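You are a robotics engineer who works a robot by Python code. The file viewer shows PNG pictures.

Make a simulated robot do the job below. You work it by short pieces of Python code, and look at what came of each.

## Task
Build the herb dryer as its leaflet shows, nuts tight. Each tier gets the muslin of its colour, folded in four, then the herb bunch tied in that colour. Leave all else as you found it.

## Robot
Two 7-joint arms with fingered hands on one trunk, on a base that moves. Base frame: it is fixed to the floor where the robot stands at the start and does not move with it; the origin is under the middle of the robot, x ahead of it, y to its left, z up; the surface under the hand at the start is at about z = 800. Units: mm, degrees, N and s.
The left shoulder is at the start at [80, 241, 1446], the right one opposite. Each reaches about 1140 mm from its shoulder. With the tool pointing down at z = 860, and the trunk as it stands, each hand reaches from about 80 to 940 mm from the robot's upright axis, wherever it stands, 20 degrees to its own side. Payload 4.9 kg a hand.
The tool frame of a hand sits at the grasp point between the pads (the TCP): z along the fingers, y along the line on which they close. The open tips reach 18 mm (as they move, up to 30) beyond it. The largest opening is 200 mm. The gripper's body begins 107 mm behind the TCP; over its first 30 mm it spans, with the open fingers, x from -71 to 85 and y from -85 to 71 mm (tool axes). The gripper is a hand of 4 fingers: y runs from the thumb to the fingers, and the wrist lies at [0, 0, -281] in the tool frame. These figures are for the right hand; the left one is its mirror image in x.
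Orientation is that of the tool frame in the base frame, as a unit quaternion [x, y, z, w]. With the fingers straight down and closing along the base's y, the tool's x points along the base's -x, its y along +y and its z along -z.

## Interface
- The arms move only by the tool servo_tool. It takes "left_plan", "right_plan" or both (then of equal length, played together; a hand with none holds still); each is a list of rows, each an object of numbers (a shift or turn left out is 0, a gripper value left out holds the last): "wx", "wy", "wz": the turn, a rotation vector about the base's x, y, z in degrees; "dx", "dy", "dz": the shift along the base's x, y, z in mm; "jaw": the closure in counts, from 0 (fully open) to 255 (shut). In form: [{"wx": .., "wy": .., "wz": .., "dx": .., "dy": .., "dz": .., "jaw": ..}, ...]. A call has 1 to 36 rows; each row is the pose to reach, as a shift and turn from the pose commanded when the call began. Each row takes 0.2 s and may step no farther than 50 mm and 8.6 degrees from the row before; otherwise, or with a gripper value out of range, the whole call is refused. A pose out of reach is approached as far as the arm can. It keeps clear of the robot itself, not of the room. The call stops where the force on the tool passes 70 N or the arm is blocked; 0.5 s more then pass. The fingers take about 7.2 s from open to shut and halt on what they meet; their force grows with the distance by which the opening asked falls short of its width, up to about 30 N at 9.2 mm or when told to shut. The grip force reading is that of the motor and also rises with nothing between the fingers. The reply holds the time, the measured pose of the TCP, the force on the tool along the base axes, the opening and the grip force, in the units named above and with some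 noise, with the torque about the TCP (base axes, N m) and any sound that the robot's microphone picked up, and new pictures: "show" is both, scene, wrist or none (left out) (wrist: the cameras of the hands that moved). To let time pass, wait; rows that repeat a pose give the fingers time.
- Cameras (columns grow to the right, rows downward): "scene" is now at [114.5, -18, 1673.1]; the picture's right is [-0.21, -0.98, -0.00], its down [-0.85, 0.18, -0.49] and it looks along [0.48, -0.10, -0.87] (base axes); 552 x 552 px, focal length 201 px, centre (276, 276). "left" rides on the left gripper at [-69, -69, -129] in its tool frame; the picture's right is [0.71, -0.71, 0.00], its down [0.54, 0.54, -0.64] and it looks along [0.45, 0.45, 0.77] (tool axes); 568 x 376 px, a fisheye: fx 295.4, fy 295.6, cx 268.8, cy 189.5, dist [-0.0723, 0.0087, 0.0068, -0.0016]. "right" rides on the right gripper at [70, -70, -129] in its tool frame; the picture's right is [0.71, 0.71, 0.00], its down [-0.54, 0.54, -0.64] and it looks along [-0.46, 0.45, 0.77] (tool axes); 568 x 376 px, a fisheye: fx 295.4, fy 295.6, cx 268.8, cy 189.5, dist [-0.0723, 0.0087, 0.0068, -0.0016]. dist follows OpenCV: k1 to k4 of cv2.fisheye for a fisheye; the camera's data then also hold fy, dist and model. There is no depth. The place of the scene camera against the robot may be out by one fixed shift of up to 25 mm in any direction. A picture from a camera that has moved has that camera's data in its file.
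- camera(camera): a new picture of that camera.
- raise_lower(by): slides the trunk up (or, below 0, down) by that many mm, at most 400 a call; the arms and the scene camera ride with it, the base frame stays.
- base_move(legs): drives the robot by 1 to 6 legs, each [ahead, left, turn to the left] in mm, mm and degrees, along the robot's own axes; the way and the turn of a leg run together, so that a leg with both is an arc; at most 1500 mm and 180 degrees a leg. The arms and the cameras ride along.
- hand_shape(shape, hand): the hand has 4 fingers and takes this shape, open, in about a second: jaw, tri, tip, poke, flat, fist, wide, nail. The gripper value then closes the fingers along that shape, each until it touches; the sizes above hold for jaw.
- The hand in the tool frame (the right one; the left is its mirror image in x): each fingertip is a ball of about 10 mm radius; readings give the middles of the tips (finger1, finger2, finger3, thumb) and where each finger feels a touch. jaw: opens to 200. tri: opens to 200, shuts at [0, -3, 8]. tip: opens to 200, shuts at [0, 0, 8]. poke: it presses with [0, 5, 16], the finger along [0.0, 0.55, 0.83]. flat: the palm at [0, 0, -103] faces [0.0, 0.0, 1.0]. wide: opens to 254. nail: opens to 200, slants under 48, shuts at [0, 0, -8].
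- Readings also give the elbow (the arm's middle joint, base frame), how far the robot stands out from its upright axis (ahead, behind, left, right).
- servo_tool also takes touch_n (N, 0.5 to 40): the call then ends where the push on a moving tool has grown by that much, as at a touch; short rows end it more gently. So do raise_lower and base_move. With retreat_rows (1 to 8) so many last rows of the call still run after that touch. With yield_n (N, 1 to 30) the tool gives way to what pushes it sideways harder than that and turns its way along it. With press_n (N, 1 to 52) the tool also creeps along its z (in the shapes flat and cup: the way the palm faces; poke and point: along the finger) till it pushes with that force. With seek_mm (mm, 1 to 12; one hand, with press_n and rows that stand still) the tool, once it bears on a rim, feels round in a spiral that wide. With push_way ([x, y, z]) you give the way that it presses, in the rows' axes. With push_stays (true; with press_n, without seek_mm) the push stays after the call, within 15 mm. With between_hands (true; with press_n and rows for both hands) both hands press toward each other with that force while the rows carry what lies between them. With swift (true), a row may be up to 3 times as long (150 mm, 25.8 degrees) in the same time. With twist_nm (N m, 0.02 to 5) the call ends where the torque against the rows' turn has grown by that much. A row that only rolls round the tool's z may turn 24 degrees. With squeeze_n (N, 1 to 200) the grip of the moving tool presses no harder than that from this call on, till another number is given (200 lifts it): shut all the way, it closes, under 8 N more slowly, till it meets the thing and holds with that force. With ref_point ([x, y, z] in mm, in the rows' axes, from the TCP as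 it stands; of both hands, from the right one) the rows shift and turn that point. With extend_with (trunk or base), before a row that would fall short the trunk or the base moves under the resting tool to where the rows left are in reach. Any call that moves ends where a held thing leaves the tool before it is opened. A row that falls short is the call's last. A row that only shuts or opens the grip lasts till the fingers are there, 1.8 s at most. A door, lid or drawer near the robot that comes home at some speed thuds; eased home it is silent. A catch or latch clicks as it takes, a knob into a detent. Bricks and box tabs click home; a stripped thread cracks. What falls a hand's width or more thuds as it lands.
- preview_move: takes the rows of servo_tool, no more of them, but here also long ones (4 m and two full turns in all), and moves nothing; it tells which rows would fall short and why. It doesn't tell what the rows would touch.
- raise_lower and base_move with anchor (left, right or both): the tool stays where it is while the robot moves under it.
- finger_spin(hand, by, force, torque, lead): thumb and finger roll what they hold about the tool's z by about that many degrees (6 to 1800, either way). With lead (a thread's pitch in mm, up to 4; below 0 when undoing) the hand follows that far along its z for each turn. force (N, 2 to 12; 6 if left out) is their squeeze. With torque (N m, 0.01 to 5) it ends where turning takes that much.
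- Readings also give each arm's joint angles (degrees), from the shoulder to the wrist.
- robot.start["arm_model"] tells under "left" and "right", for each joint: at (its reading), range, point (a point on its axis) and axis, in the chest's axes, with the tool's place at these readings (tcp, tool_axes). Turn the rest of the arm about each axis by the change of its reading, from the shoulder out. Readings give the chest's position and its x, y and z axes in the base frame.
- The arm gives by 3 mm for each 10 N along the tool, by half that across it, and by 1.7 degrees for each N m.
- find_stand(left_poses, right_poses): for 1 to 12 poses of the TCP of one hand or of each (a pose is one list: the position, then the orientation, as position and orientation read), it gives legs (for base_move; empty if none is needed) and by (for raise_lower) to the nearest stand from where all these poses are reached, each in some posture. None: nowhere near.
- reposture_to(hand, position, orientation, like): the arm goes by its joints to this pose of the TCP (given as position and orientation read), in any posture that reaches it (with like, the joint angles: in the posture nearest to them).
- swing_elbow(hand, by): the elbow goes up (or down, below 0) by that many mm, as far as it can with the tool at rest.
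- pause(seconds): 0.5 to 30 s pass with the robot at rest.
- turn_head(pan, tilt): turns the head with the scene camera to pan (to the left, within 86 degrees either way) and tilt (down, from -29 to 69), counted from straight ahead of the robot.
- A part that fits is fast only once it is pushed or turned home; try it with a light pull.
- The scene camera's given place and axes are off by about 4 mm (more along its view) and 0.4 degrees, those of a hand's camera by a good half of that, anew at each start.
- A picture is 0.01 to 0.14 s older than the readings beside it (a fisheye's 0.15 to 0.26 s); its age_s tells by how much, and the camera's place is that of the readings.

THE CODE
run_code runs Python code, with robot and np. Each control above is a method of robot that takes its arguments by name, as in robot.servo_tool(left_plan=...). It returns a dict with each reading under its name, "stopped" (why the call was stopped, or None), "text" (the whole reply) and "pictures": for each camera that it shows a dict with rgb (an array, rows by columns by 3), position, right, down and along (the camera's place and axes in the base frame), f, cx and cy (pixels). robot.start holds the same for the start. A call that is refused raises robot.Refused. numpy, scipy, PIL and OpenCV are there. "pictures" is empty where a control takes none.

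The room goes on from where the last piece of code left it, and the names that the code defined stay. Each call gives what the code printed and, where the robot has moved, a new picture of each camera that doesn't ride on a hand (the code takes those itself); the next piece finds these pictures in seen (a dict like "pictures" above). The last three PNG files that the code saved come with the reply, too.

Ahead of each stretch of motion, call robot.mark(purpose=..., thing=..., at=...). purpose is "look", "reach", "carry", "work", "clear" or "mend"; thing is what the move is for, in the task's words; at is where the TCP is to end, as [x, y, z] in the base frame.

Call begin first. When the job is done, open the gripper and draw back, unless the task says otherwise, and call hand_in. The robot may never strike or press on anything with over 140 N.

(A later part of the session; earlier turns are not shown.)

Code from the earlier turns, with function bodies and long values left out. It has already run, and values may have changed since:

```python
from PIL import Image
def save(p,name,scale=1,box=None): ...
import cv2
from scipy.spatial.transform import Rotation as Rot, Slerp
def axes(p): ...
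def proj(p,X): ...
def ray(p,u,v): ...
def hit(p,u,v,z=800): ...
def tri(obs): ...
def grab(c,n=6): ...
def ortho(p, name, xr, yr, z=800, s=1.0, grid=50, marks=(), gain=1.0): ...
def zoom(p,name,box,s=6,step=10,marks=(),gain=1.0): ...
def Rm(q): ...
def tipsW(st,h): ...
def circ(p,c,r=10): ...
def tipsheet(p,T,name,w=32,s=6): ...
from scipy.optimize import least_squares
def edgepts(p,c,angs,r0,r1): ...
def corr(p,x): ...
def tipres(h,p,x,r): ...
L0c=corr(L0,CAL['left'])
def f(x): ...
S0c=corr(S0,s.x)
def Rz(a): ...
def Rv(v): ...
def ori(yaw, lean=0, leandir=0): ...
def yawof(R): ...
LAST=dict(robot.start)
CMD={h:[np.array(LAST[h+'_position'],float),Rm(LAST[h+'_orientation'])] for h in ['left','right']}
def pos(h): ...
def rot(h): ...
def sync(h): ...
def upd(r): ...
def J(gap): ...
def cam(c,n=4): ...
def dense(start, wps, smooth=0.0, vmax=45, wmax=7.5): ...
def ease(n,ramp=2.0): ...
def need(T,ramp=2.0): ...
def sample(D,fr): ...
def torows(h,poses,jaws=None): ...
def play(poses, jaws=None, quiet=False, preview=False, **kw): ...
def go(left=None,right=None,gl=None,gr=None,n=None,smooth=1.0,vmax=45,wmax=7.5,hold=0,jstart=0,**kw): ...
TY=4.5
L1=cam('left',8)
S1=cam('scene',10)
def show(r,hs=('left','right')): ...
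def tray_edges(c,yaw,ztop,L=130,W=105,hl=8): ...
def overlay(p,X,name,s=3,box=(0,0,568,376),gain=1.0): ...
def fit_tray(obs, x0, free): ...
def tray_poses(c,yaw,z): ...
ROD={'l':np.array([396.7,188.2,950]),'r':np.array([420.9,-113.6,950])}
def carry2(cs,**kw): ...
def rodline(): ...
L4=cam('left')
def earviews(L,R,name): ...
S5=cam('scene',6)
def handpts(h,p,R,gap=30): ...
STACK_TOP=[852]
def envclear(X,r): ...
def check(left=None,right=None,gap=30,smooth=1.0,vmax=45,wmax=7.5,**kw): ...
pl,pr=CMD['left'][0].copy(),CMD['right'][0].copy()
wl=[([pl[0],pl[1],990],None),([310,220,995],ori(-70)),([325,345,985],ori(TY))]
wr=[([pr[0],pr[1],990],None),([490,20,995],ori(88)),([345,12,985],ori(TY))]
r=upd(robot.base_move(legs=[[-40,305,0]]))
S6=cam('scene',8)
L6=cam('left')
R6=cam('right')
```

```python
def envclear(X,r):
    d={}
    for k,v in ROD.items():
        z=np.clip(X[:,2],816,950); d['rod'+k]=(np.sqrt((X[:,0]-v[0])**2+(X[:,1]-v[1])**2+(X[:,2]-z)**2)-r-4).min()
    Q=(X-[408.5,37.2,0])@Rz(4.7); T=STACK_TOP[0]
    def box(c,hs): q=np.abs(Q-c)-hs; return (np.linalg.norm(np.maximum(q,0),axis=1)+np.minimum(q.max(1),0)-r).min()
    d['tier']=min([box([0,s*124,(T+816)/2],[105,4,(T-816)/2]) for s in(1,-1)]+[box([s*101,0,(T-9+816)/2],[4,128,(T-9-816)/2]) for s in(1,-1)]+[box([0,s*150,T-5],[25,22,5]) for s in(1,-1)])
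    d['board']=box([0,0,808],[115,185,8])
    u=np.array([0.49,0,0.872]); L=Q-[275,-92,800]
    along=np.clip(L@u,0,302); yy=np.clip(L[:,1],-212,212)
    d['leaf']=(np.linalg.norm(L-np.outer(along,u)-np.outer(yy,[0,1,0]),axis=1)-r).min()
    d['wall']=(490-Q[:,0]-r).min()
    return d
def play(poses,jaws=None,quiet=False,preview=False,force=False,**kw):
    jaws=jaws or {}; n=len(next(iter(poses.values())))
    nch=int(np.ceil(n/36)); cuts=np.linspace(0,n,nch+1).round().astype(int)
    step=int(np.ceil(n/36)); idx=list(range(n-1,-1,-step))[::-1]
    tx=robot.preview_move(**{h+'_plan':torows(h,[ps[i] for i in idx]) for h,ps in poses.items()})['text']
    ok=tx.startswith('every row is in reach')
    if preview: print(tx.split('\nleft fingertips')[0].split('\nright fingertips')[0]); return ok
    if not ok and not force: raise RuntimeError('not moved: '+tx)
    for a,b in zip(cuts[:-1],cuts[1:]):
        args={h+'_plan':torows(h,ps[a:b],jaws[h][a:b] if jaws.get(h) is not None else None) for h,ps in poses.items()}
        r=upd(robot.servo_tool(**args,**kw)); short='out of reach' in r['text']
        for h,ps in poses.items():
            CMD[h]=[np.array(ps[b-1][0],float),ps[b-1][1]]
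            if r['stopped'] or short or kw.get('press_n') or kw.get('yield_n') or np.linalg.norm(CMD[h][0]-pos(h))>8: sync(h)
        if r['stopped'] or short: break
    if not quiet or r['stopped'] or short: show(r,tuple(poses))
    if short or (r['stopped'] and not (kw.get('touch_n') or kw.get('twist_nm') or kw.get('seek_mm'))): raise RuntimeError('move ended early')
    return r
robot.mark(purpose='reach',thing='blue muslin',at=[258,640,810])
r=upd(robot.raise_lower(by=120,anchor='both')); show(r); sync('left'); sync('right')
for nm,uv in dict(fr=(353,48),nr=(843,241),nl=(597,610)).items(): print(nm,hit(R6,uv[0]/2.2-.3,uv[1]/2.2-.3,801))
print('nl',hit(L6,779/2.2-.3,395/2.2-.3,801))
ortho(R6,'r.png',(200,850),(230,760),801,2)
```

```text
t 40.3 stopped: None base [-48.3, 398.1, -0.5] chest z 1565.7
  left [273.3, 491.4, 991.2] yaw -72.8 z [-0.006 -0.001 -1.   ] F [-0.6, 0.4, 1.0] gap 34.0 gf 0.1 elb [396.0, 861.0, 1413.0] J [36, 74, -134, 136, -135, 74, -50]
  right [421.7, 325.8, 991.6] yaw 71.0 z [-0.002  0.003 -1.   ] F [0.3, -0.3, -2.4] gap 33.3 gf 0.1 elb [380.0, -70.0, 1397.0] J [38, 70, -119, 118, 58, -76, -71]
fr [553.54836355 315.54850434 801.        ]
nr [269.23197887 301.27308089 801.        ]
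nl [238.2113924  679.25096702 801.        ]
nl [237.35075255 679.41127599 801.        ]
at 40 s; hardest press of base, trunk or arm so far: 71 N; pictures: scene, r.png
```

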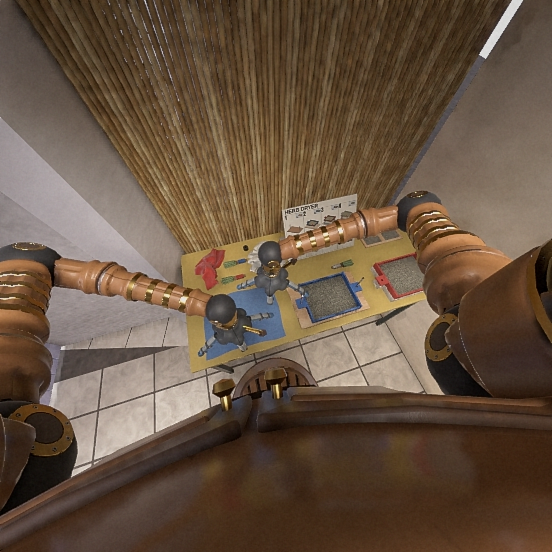

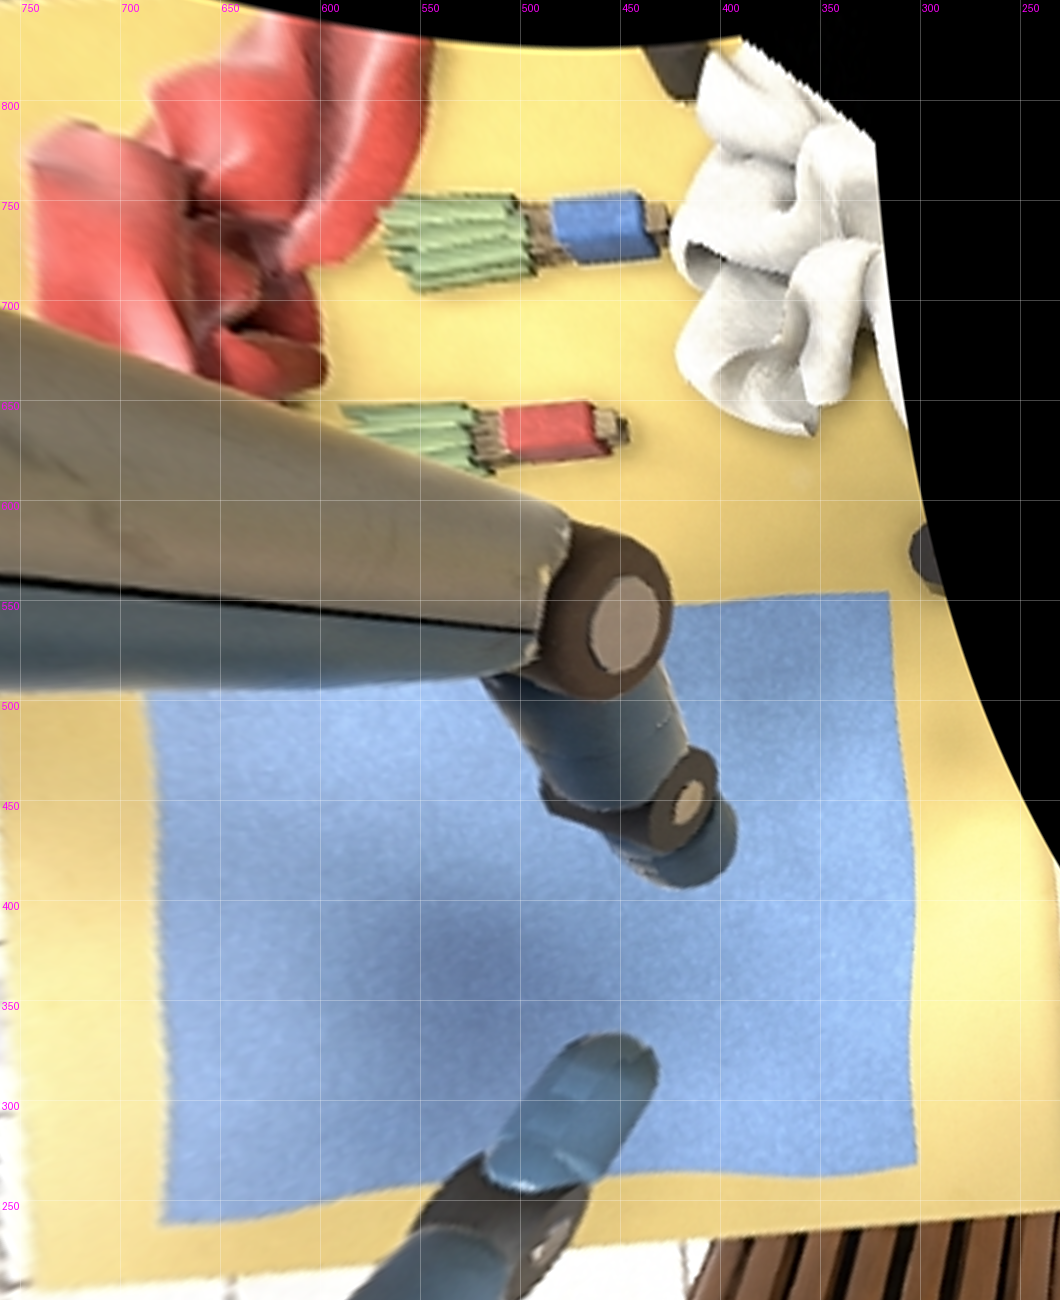

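```python
print('board nl now',hit(R6,919/2.2-.3,128/2.2-.3,816),'before',hit(L0c,305,238,816))
OFF=np.array([-1.5,9.5,0])
gL=np.array([256,641.5,823]); gR=np.array([279,339,823])
wl=[(gL+[5,-20,60],ori(-8)),(gL,ori(TY))]
wr=[(gR+[20,0,70],ori(15)),(gR,ori(TY))]
check(wl,wr)
go(wl,wr,vmax=35)
r=go([(gL,None)],[(gR,None)],n=3,press_n=4)
print(r['left_fingertips'],r['right_fingertips'])
L7=cam('left',2); R7=cam('right',2)
def pair(L,R,name='p.png',s=1.4): Image.fromarray(np.hstack([L['rgb'],R['rgb']])).resize((int(1136*s),int(376*s)),Image.LANCZOS).save(name)
pair(L7,R7)
```

```text
board nl now [278.65028606 218.86283647 816.        ] before [281.39973156 206.37672352 816.        ]
clearance {'hands': (11, 4), 'Rrodl': (43, 0)}
Traceback (most recent call last):
  File "code24", line 8, in <module>
    go(wl,wr,vmax=35)
    ~~^^^^^^^^^^^^^^^
  File "code8", line 60, in go
    return play(poses,jaws,**kw)
  File "code23", line 22, in play
    if not ok and not force: raise RuntimeError('not moved: '+tx)
                             ^^^^^^^^^^^^^^^^^^^^^^^^^^^^^^^^^^^^
RuntimeError: not moved: left hand would fall short: row 11, 12 (row 11: joint 3 at its end (1 is at the shoulder); short by 29.0 mm and 6.0 degrees; another posture of the arm reaches the last pose; with extend_with the robot looks for a place from which the rows are in reach)
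left fingertips at the last pose, as now bent (base frame): [[401.0, 652.0, 837.0], [254.0, 667.0, 816.0], [110.0, 630.0, 837.0], [258.0, 614.0, 816.0]]
right fingertips at the last pose, as now bent (base frame): [[133.0, 328.0, 837.0], [277.0, 366.0, 815.0], [422.0, 350.0, 834.0], [281.0, 312.0, 816.0]]
at 40 s; hardest press of base, trunk or arm so far: 71 N; pictures: scene
```

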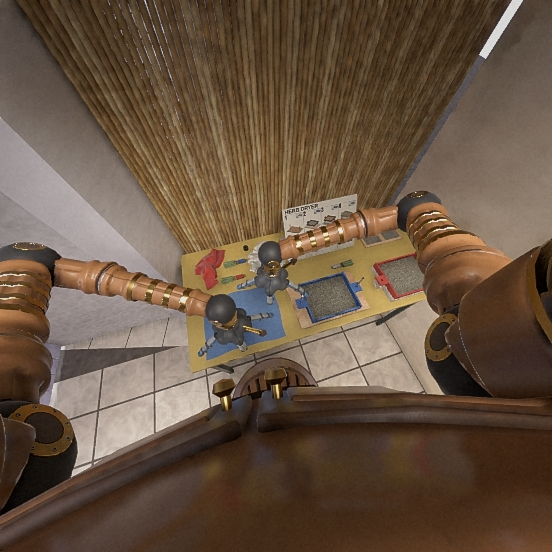

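```python
AM=robot.start['arm_model']
def fk(h,q):
    m=AM[h]; R=np.eye(3); t=np.zeros(3); pts=[]
    for i in range(7):
        a=np.array(m['axis'][i]); a=a/np.linalg.norm(a); p=np.array(m['point'][i]); pts.append(R@p+t)
        Ri=Rv(a*(q[i]-m['at'][i])); t=t+R@(p-Ri@p); R=R@Ri
    return R@np.array(m['tcp'])+t,R@np.array(m['tool_axes']).T,np.array(pts)
def chest(): return np.array(LAST['chest position'],float),np.array(LAST['chest axes'],float).T
def fkw(h,q,ch=None):
    c,C=ch or chest(); p,R,pts=fk(h,q); return C@p+c,C@R,pts@C.T+c
for h in('left','right'):
    p,R,pts=fkw(h,LAST[h+'_joint angles']); print(h,p.round(),pos(h),pts[3].round(),LAST[h+'_elbow'])
def ik(h,p,R,q0,j3=None,ez=None,ch=None):
    def f(q):
        a,B,pts=fkw(h,q,ch); e=[*(a-p),*(np.degrees(Rot.from_matrix(B@R.T).as_rotvec())*3)]
        if j3 is not None: e.append(q[2]-j3)
        if ez is not None: e.append((pts[3][2]-ez)*0.3)
        return np.r_[e,(q-q0)*0.01]
    s=least_squares(f,q0); return s.x,fkw(h,s.x,ch)[2][3],np.abs(s.fun[:6]).max()
for ez in(1330,1290,1250,1210,1170,1140):
    q,e,err=ik('left',gL,ori(TY),np.array(LAST['left_joint angles']),ez=ez); print(ez,q.round(),e.round(),round(err,1))
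for ez in(1330,1290,1250,1210,1170,1140):
    q,e,err=ik('right',gR,ori(TY),np.array(LAST['right_joint angles']),ez=ez); print(ez,q.round(),e.round(),round(err,1))
```

```text
left [269. 492. 993.] [273.3 491.4 991.2] [ 396.  863. 1412.] [396.0, 861.0, 1413.0]
right [419. 326. 994.] [421.7 325.8 991.6] [ 380.  -68. 1398.] [380.0, -70.0, 1397.0]
1330 [  68.   63. -152.  119. -151.   62.   -1.] [ 204.  985. 1330.] 0.0
1290 [  81.   57. -149.  119. -153.   68.  -14.] [ 119.  986. 1290.] 0.0
1250 [  95.   50. -149.  119. -156.   75.  -28.] [  35.  961. 1250.] 0.0
1210 [ 113.   42. -151.  119. -161.   81.  -43.] [ -49.  902. 1210.] 0.0
1170 [ 146.   33. -163.  119. -171.   86.  -66.] [-133.  771. 1170.] 0.0
1140 [ 180.   30. -180.  118. -180.   89.  -85.] [-153.  644. 1158.] 1.2
1330 [  27.   62. -142.  111.   39.  -61.   17.] [ 381.    7. 1330.] 0.0
1290 [  36.   56. -139.  111.   36.  -68.    7.] [ 332.  -28. 1290.] 0.0
1250 [  45.   49. -137.  111.   33.  -74.   -2.] [ 273.  -49. 1250.] 0.0
1210 [  57.   41. -136.  111.   28.  -80.  -13.] [ 202.  -54. 1210.] 0.0
1170 [  74.   32. -139.  111.   20.  -86.  -26.] [ 114.  -36. 1170.] 0.0
1140 [ 102.   23. -153.  111.   10.  -91.  -42.] [  19.   18. 1140.] 0.0
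at 40 s; hardest press of base, trunk or arm so far: 71 N; pictures: none, as the robot has not moved
```

```python
c0,C0=chest()
for dx,dz in[(0,-80),(0,-120),(0,-160),(-50,-60),(-50,-120),(-90,0),(-90,-60)]:
    out=[]
    for ez in(1340,1300,1260,1220,1180):
        q,e,err=ik('left',gL,ori(TY),np.array(LAST['left_joint angles']),ez=ez,ch=(c0+[dx,0,dz],C0)); out.append(q[[0,2,3,4]].round().astype(int).tolist())
    print(dx,dz,out)
```

```text
0 -80 [[56, -152, 130, -148], [67, -149, 130, -148], [77, -146, 130, -149], [87, -145, 130, -151], [99, -146, 130, -154]]
0 -120 [[54, -151, 135, -147], [63, -148, 135, -145], [72, -145, 135, -146], [81, -143, 135, -147], [90, -143, 135, -149]]
0 -160 [[52, -150, 140, -144], [60, -146, 140, -143], [68, -143, 140, -143], [76, -141, 140, -143], [84, -140, 140, -145]]
-50 -60 [[58, -146, 123, -142], [67, -143, 123, -143], [76, -141, 123, -144], [85, -139, 123, -147], [95, -139, 123, -151]]
-50 -120 [[55, -145, 131, -139], [63, -141, 131, -139], [70, -139, 131, -140], [77, -137, 131, -141], [84, -135, 131, -144]]
-90 0 [[62, -142, 111, -140], [70, -139, 111, -143], [80, -137, 111, -146], [90, -136, 111, -151], [105, -137, 111, -157]]
-90 -60 [[58, -142, 119, -137], [65, -139, 119, -138], [73, -136, 119, -140], [80, -134, 119, -143], [89, -133, 119, -147]]
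at 40 s; hardest press of base, trunk or arm so far: 71 N; pictures: none, as the robot has not moved
```

```python
r=upd(robot.base_move(legs=[[-105,0,0]],anchor='both')); show(r); sync('left'); sync('right')
R6b=cam('right',2)
def refine_corner(p,X,z=801,w=14,s=4):
    im=ortho(p,None,(X[0]-w,X[0]+w),(X[1]-w,X[1]+w),z,s); return im
def shift_between(pa,pb,X,z=801,w=30,s=3,rng=18):
    a=ortho(pa,None,(X[0]-w,X[0]+w),(X[1]-w,X[1]+w),z,s).astype(np.float32); b=ortho(pb,None,(X[0]-w-rng,X[0]+w+rng),(X[1]-w-rng,X[1]+w+rng),z,s).astype(np.float32)
    m=cv2.matchTemplate(b,a,cv2.TM_CCOEFF_NORMED); i,j=np.unravel_index(m.argmax(),m.shape)
    return np.array([rng-i/s,rng-j/s]).round(1),round(float(m.max()),2)
sh=[shift_between(R6,R6b,X) for X in([269,301],[553,315],[238,679])]; print(sh)
d=np.r_[np.mean([s_[0] for s_ in sh],0),0]; gL=gL+d; gR=gR+d
wl=[([275,560,975],ori(-62)),(gL+[5,-10,60],ori(-8)),(gL,ori(TY))]
wr=[([410,320,965],ori(62)),(gR+[20,0,70],ori(15)),(gR,ori(TY))]
check(wl,wr); go(wl,wr,preview=True)
```

```text
t 42.9 stopped: None base [-153.5, 399.0, -0.6] chest z 1565.4
  left [270.2, 491.1, 991.6] yaw -72.8 z [-0.006 -0.001 -1.   ] F [-0.5, 0.9, 0.2] gap 34.0 gf 0.0 elb [303.0, 863.0, 1455.0] J [36, 79, -128, 125, -123, 67, -62]
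  right [418.2, 326.0, 991.9] yaw 71.0 z [-0.002  0.003 -1.   ] F [0.5, -0.5, -1.6] gap 33.3 gf 0.1 elb [291.0, -47.0, 1410.0] J [34, 72, -113, 104, 66, -73, -84]
[(array([ 1.3, -9.7]), 0.98), (array([ 0.3, -2.3]), 0.85), (array([  1.7, -10.3]), 0.98)]
clearance {'hands': (18, 2), 'Rrodl': (44, 2)}
every row is in reach
at 43 s; hardest press of base, trunk or arm so far: 71 N; pictures: scene
```

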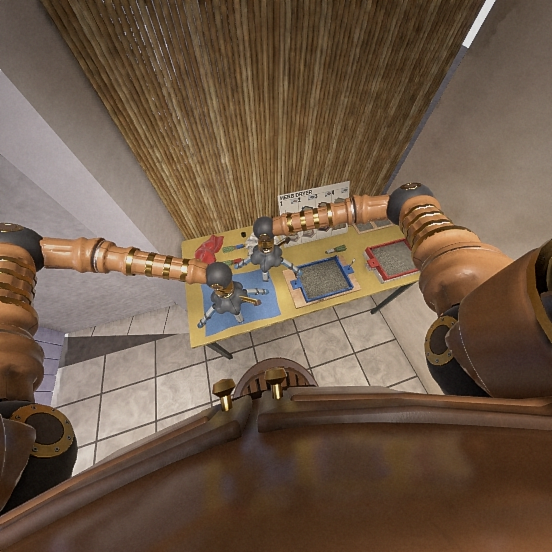

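```python
print('board corner vs start',shift_between(L0c,R6b,[281,206],816,20), shift_between(R6,R6b,[279,218],816,25))
gL=np.array([257.5,631.5,823]); gR=np.array([280.3,329.3,823])
wl=[([275,560,975],ori(-62)),(gL+[5,-10,60],ori(-8)),(gL,ori(TY))]
wr=[([410,320,965],ori(62)),(gR+[20,0,70],ori(15)),(gR,ori(TY))]
go(wl,wr,vmax=35,hold=1)
L7=cam('left',2); R7=cam('right',2)
def pair(L,R,name='p.png',s=1.4): Image.fromarray(np.hstack([L['rgb'],R['rgb']])).resize((int(1136*s),int(376*s)),Image.LANCZOS).save(name)
pair(L7,R7)
a=ortho(L7,'l.png',(200,330),(570,720),801,5,10,marks=tipsW(LAST,'left')); b=ortho(R7,'r.png',(220,350),(250,400),801,5,10,marks=tipsW(LAST,'right'))
```

```text
board corner vs start (array([-2.7, -0.3]), 0.49) (array([ 1. , -9.3]), 0.82)
t 46.7 stopped: None base [-153.2, 399.0, -0.6] chest z 1565.3
  left [257.4, 630.8, 822.9] yaw 4.2 z [-0.002 -0.004 -1.   ] F [-1.5, 0.0, 0.2] gap 34.0 gf 0.1 elb [105.0, 962.0, 1305.0] J [66, 58, -137, 110, -141, 65, -16]
  right [280.6, 328.5, 822.7] yaw 4.6 z [-0.002  0.004 -1.   ] F [0.1, -0.5, -1.8] gap 33.3 gf 0.0 elb [158.0, -46.0, 1242.0] J [47, 47, -124, 102, 38, -75, -19]
at 47 s; hardest press of base, trunk or arm so far: 71 N; pictures: scene, p.png, l.png, r.png
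```

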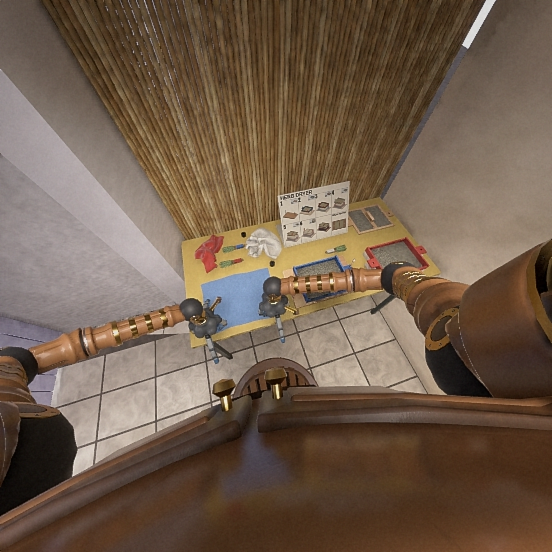

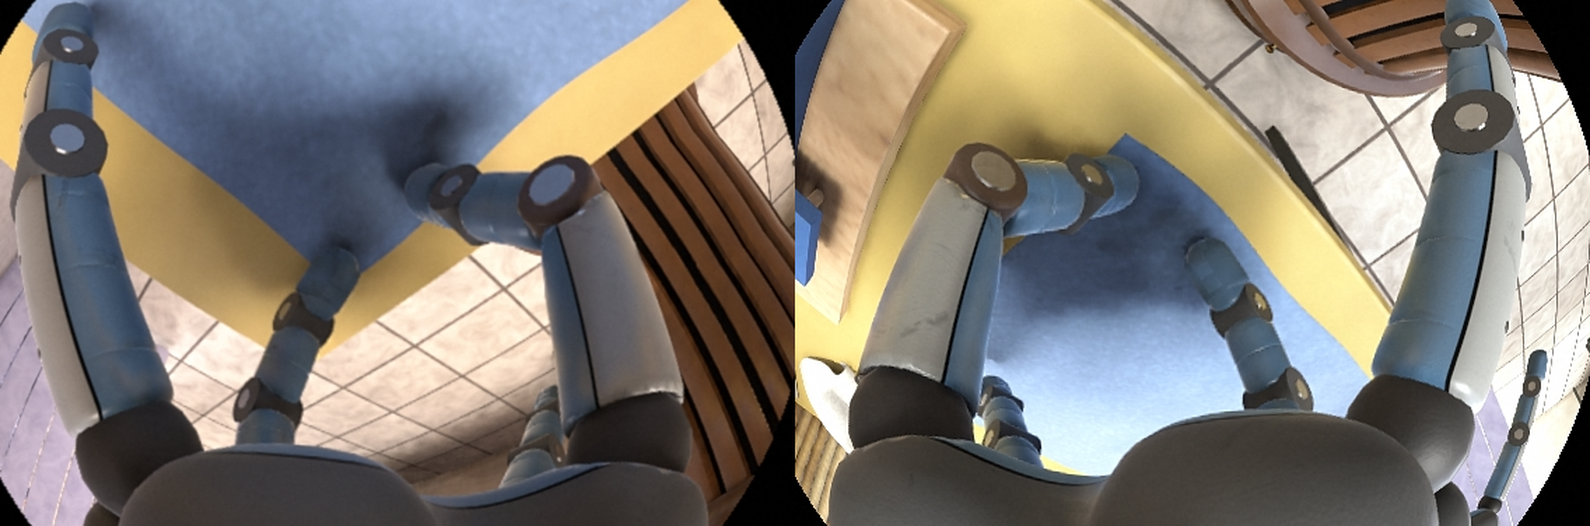

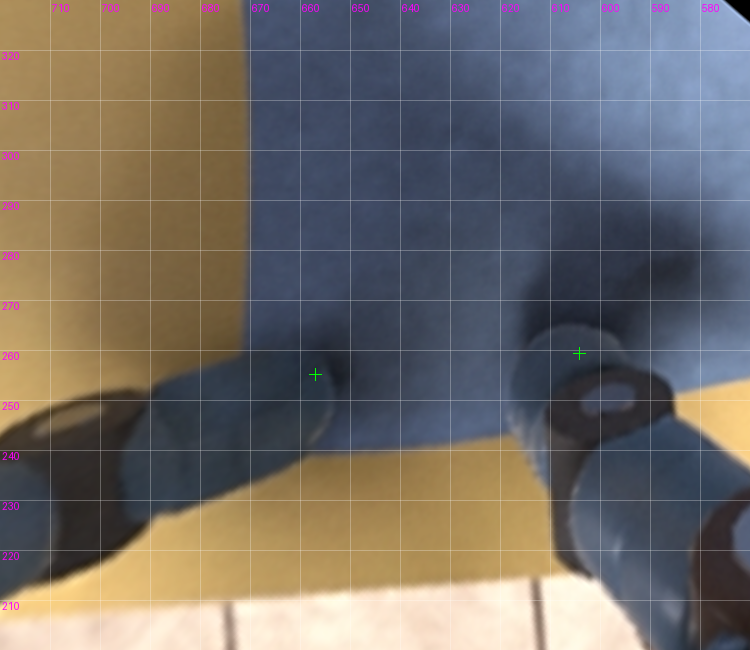

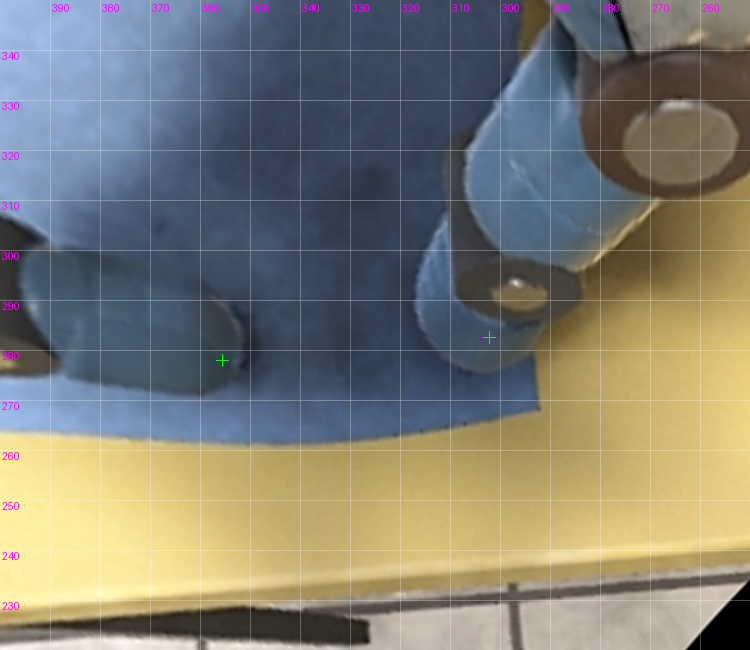

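```python
robot.mark(purpose='work',thing='blue muslin',at=[257,625,818])
r=go([(gL,None)],[(gR,None)],n=4,press_n=4)
a=CMD['left'][0]+[0,-8,0]; b=CMD['right'][0]+[0,8,0]
r=go([(a,None)],[(b,None)],gl=0,gr=0,n=4,hold=3,press_n=4,squeeze_n=14)
print(r['left_fingertips'],r['right_fingertips'])
L8=cam('left',2); R8=cam('right',2); pair(L8,R8)
```

```text
t 48.0 stopped: None base [-153.2, 399.0, -0.6] chest z 1565.5
  left [257.7, 630.7, 819.6] yaw 4.2 z [ 0.    -0.004 -1.   ] F [-1.7, 2.1, 4.8] gap 35.3 gf 0.1 elb [105.0, 961.0, 1304.0] J [66, 58, -138, 109, -141, 65, -16]
  right [280.3, 328.7, 819.6] yaw 4.6 z [-0.002  0.004 -1.   ] F [-0.1, -0.6, 5.9] gap 34.3 gf 0.0 elb [157.0, -45.0, 1241.0] J [47, 46, -124, 102, 38, -75, -19]
t 49.9 stopped: None base [-153.2, 398.9, -0.7] chest z 1565.4
  left [257.3, 621.2, 820.7] yaw 4.1 z [ 0.    -0.006 -1.   ] F [-0.9, -2.1, 5.1] gap 0.0 gf 14.1 elb [108.0, 956.0, 1301.0] J [66, 58, -137, 109, -141, 66, -15]
  right [279.8, 337.3, 821.2] yaw 4.6 z [-0.002  0.008 -1.   ] F [0.9, 2.4, 4.0] gap 0.0 gf 14.4 elb [159.0, -39.0, 1238.0] J [46, 46, -124, 102, 38, -75, -18]
[[-138.0, 0.2, -6.3], [-0.8, 9.1, 8.1], [137.0, -0.3, -6.6], [0.5, -9.8, 8.8]] [[145.1, -0.2, -12.9], [0.2, 17.2, 9.0], [-142.1, -0.3, -9.8], [-0.3, -3.4, 9.9]]
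at 50 s; hardest press of base, trunk or arm so far: 71 N; pictures: scene, p.png
```

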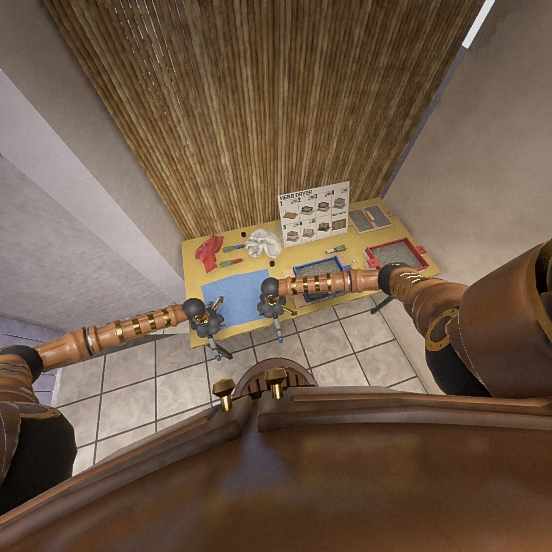

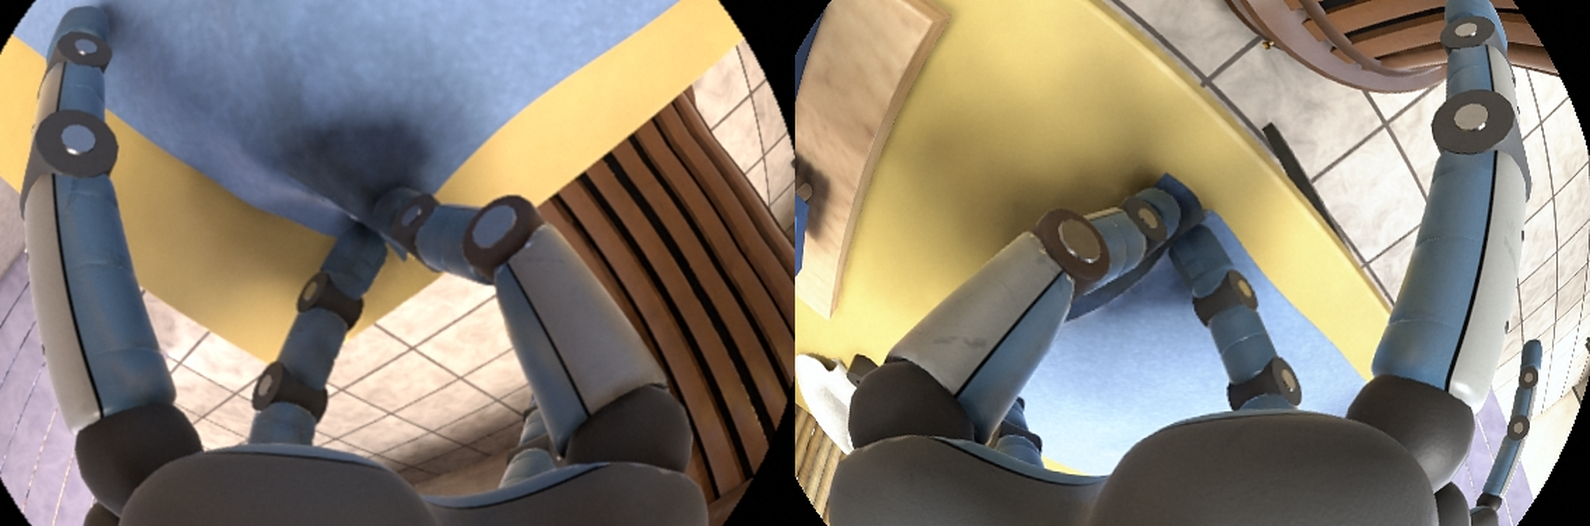

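```python
robot.mark(purpose='work',thing='blue muslin',at=[520,637,830])
sL,sR=CMD['left'][0].copy(),CMD['right'][0].copy()
eL=np.array([520,637,830.]); eR=np.array([539,354,830.])
def arc(s,e,fs,hs): return [np.r_[(s+(e-s)*f)[:2],820+h] for f,h in zip(fs,hs)]
fs=[0.03,0.25,0.5]; hs=[22,80,108]
r=go([(p,None) for p in arc(sL,eL,fs,hs)],[(p,None) for p in arc(sR,eR,fs,hs)],vmax=18,hold=1)
L8=cam('left',2); R8=cam('right',2); pair(L8,R8)
S8=cam('scene',6); zoom(S8,'s.png',(170,220,330,350),8,0)
```

```text
t 53.0 stopped: None base [-153.2, 399.0, -0.6] chest z 1564.9
  left [389.1, 629.3, 925.7] yaw 4.5 z [ 0.    -0.004 -1.   ] F [-1.1, -2.9, -1.5] gap 0.0 gf 14.1 elb [177.0, 955.0, 1361.0] J [58, 66, -120, 107, -124, 71, -23]
  right [409.1, 347.0, 924.7] yaw 4.7 z [-0.004  0.008 -1.   ] F [1.1, 4.3, -1.5] gap 0.0 gf 14.3 elb [226.0, -22.0, 1287.0] J [37, 53, -106, 98, 51, -82, -26]
at 53 s; hardest press of base, trunk or arm so far: 71 N; pictures: scene, p.png, s.png
```

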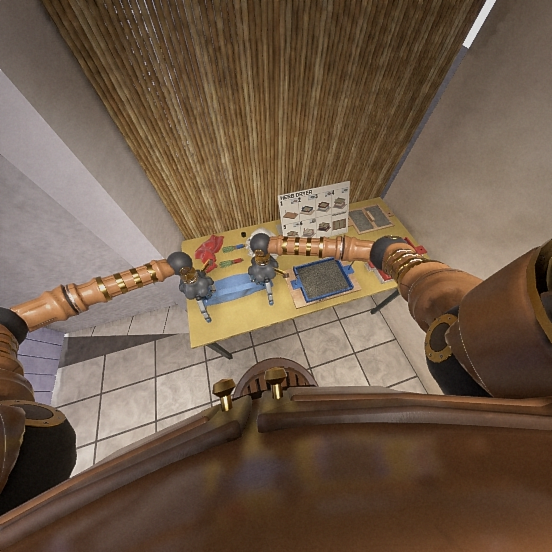

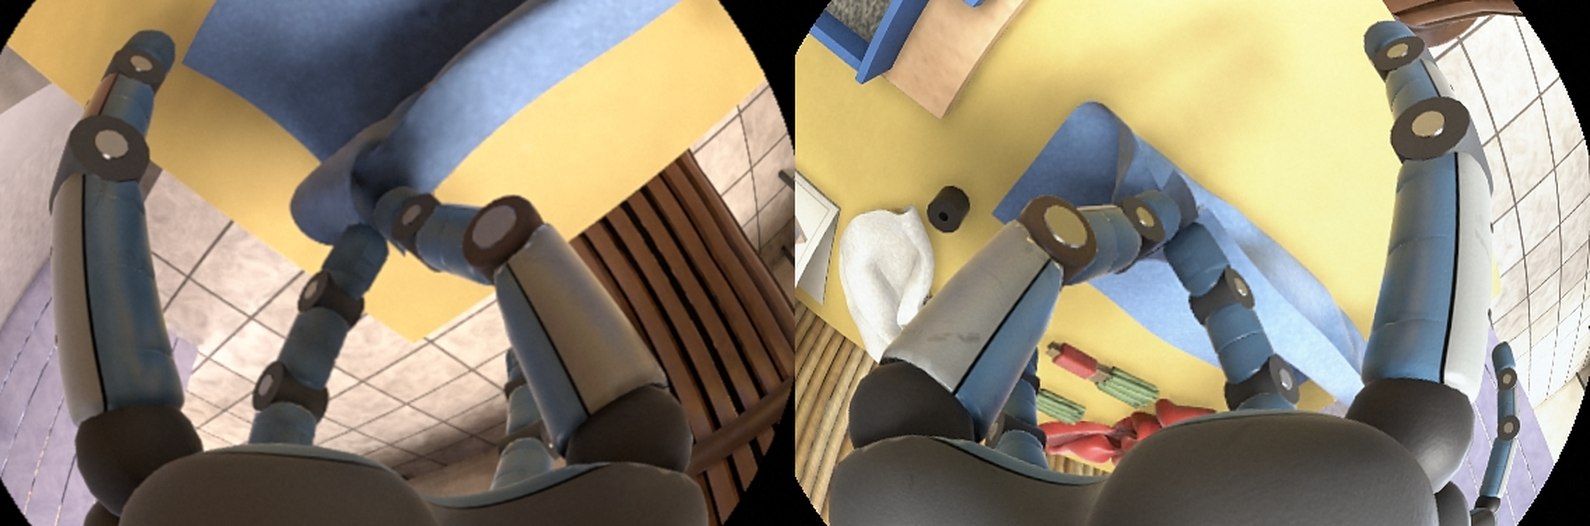

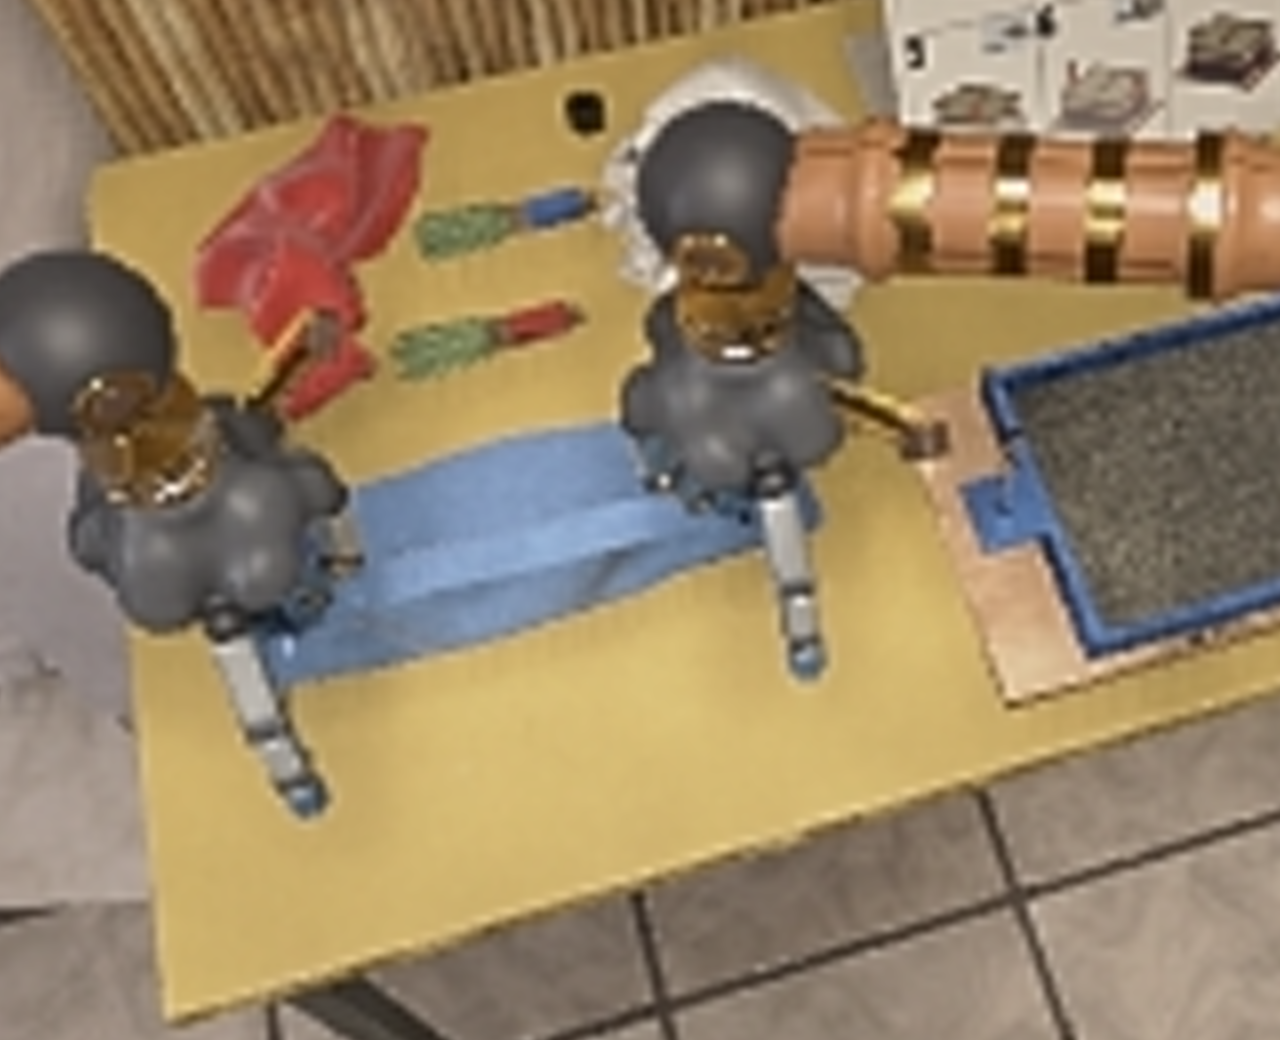

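```python
eL=np.array([503,636,834.]); eR=np.array([521,353,834.])
wl=[([455,633,900],ori(TY+10,3,180)),(eL,ori(TY+25,6,180))]
wr=[([473,350,900],ori(TY-10,3,180)),(eR,ori(TY-25,6,180))]
check(wl,wr,gap=0)
r=go(wl,wr,vmax=16,hold=1)
L8=cam('left',2); R8=cam('right',2); pair(L8,R8)
S8=cam('scene',6); zoom(S8,'s.png',(170,220,330,350),8,0)
```

```text
clearance {'hands': (117, 12)}
t 56.0 stopped: None base [-153.2, 399.0, -0.6] chest z 1565.4
  left [502.9, 636.3, 830.8] yaw 29.7 z [-0.112  0.001 -0.994] F [-1.5, -3.7, 0.9] gap 0.0 gf 14.0 elb [233.0, 850.0, 1310.0] J [41, 57, -108, 70, -114, 69, -20]
  right [520.9, 354.3, 830.5] yaw -20.4 z [-0.107 -0.009 -0.994] F [0.7, 3.7, -0.3] gap 0.0 gf 14.0 elb [263.0, 100.0, 1277.0] J [16, 50, -90, 58, 59, -74, -24]
at 56 s; hardest press of base, trunk or arm so far: 71 N; pictures: scene, p.png, s.png
```

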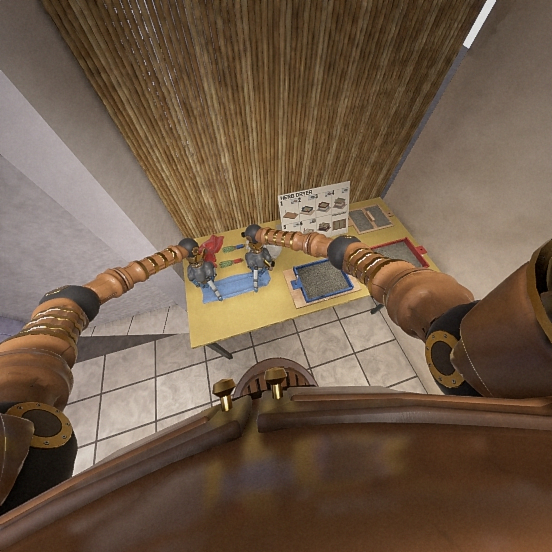

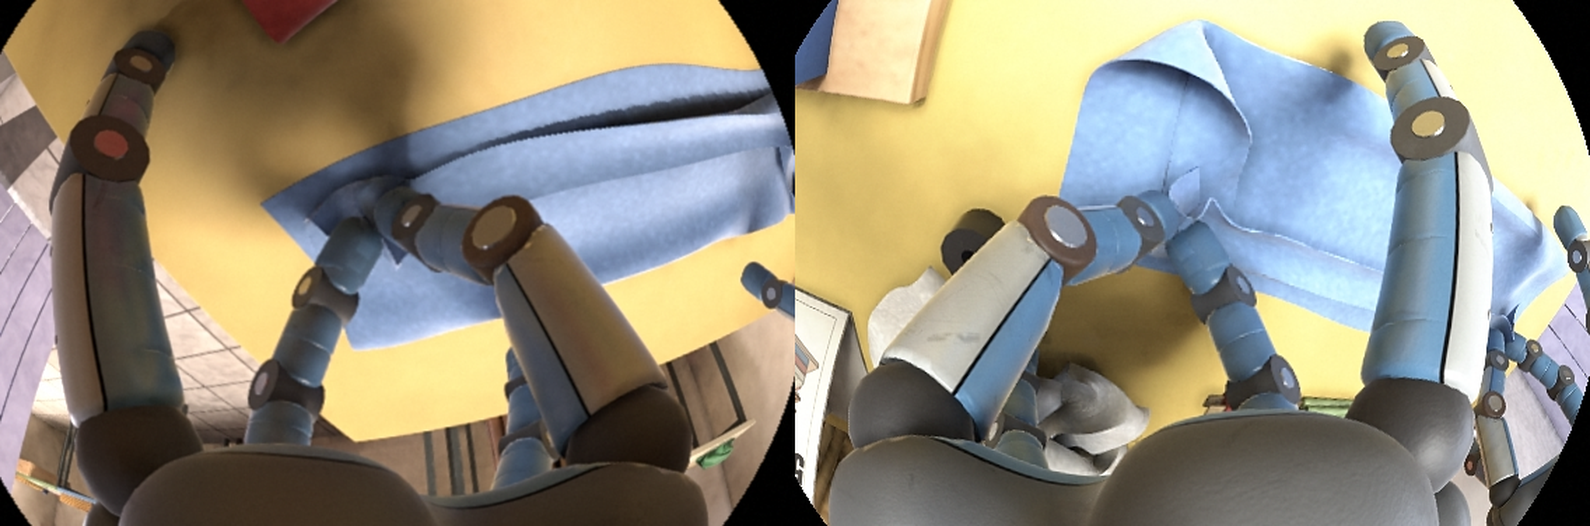

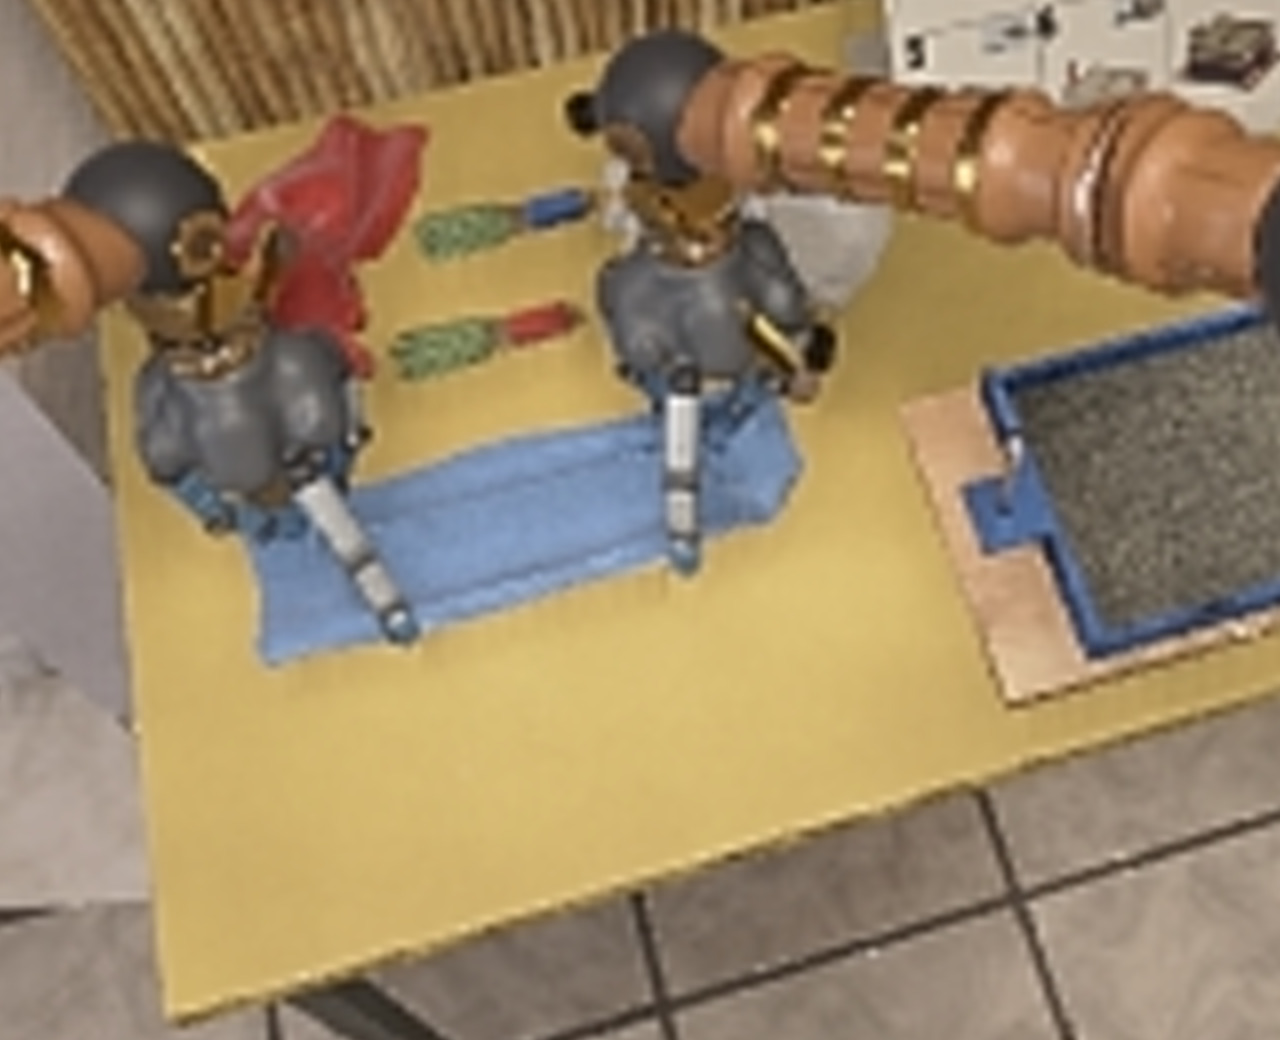

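```python
ortho(L8,'l.png',(340,600),(280,740),806,3,20)
ortho(R8,'r.png',(340,600),(260,720),806,3,20)
ortho(S8,'o.png',(340,600),(260,740),806,3,20)
```

```text
at 56 s; hardest press of base, trunk or arm so far: 71 N; pictures: l.png, r.png, o.png
```

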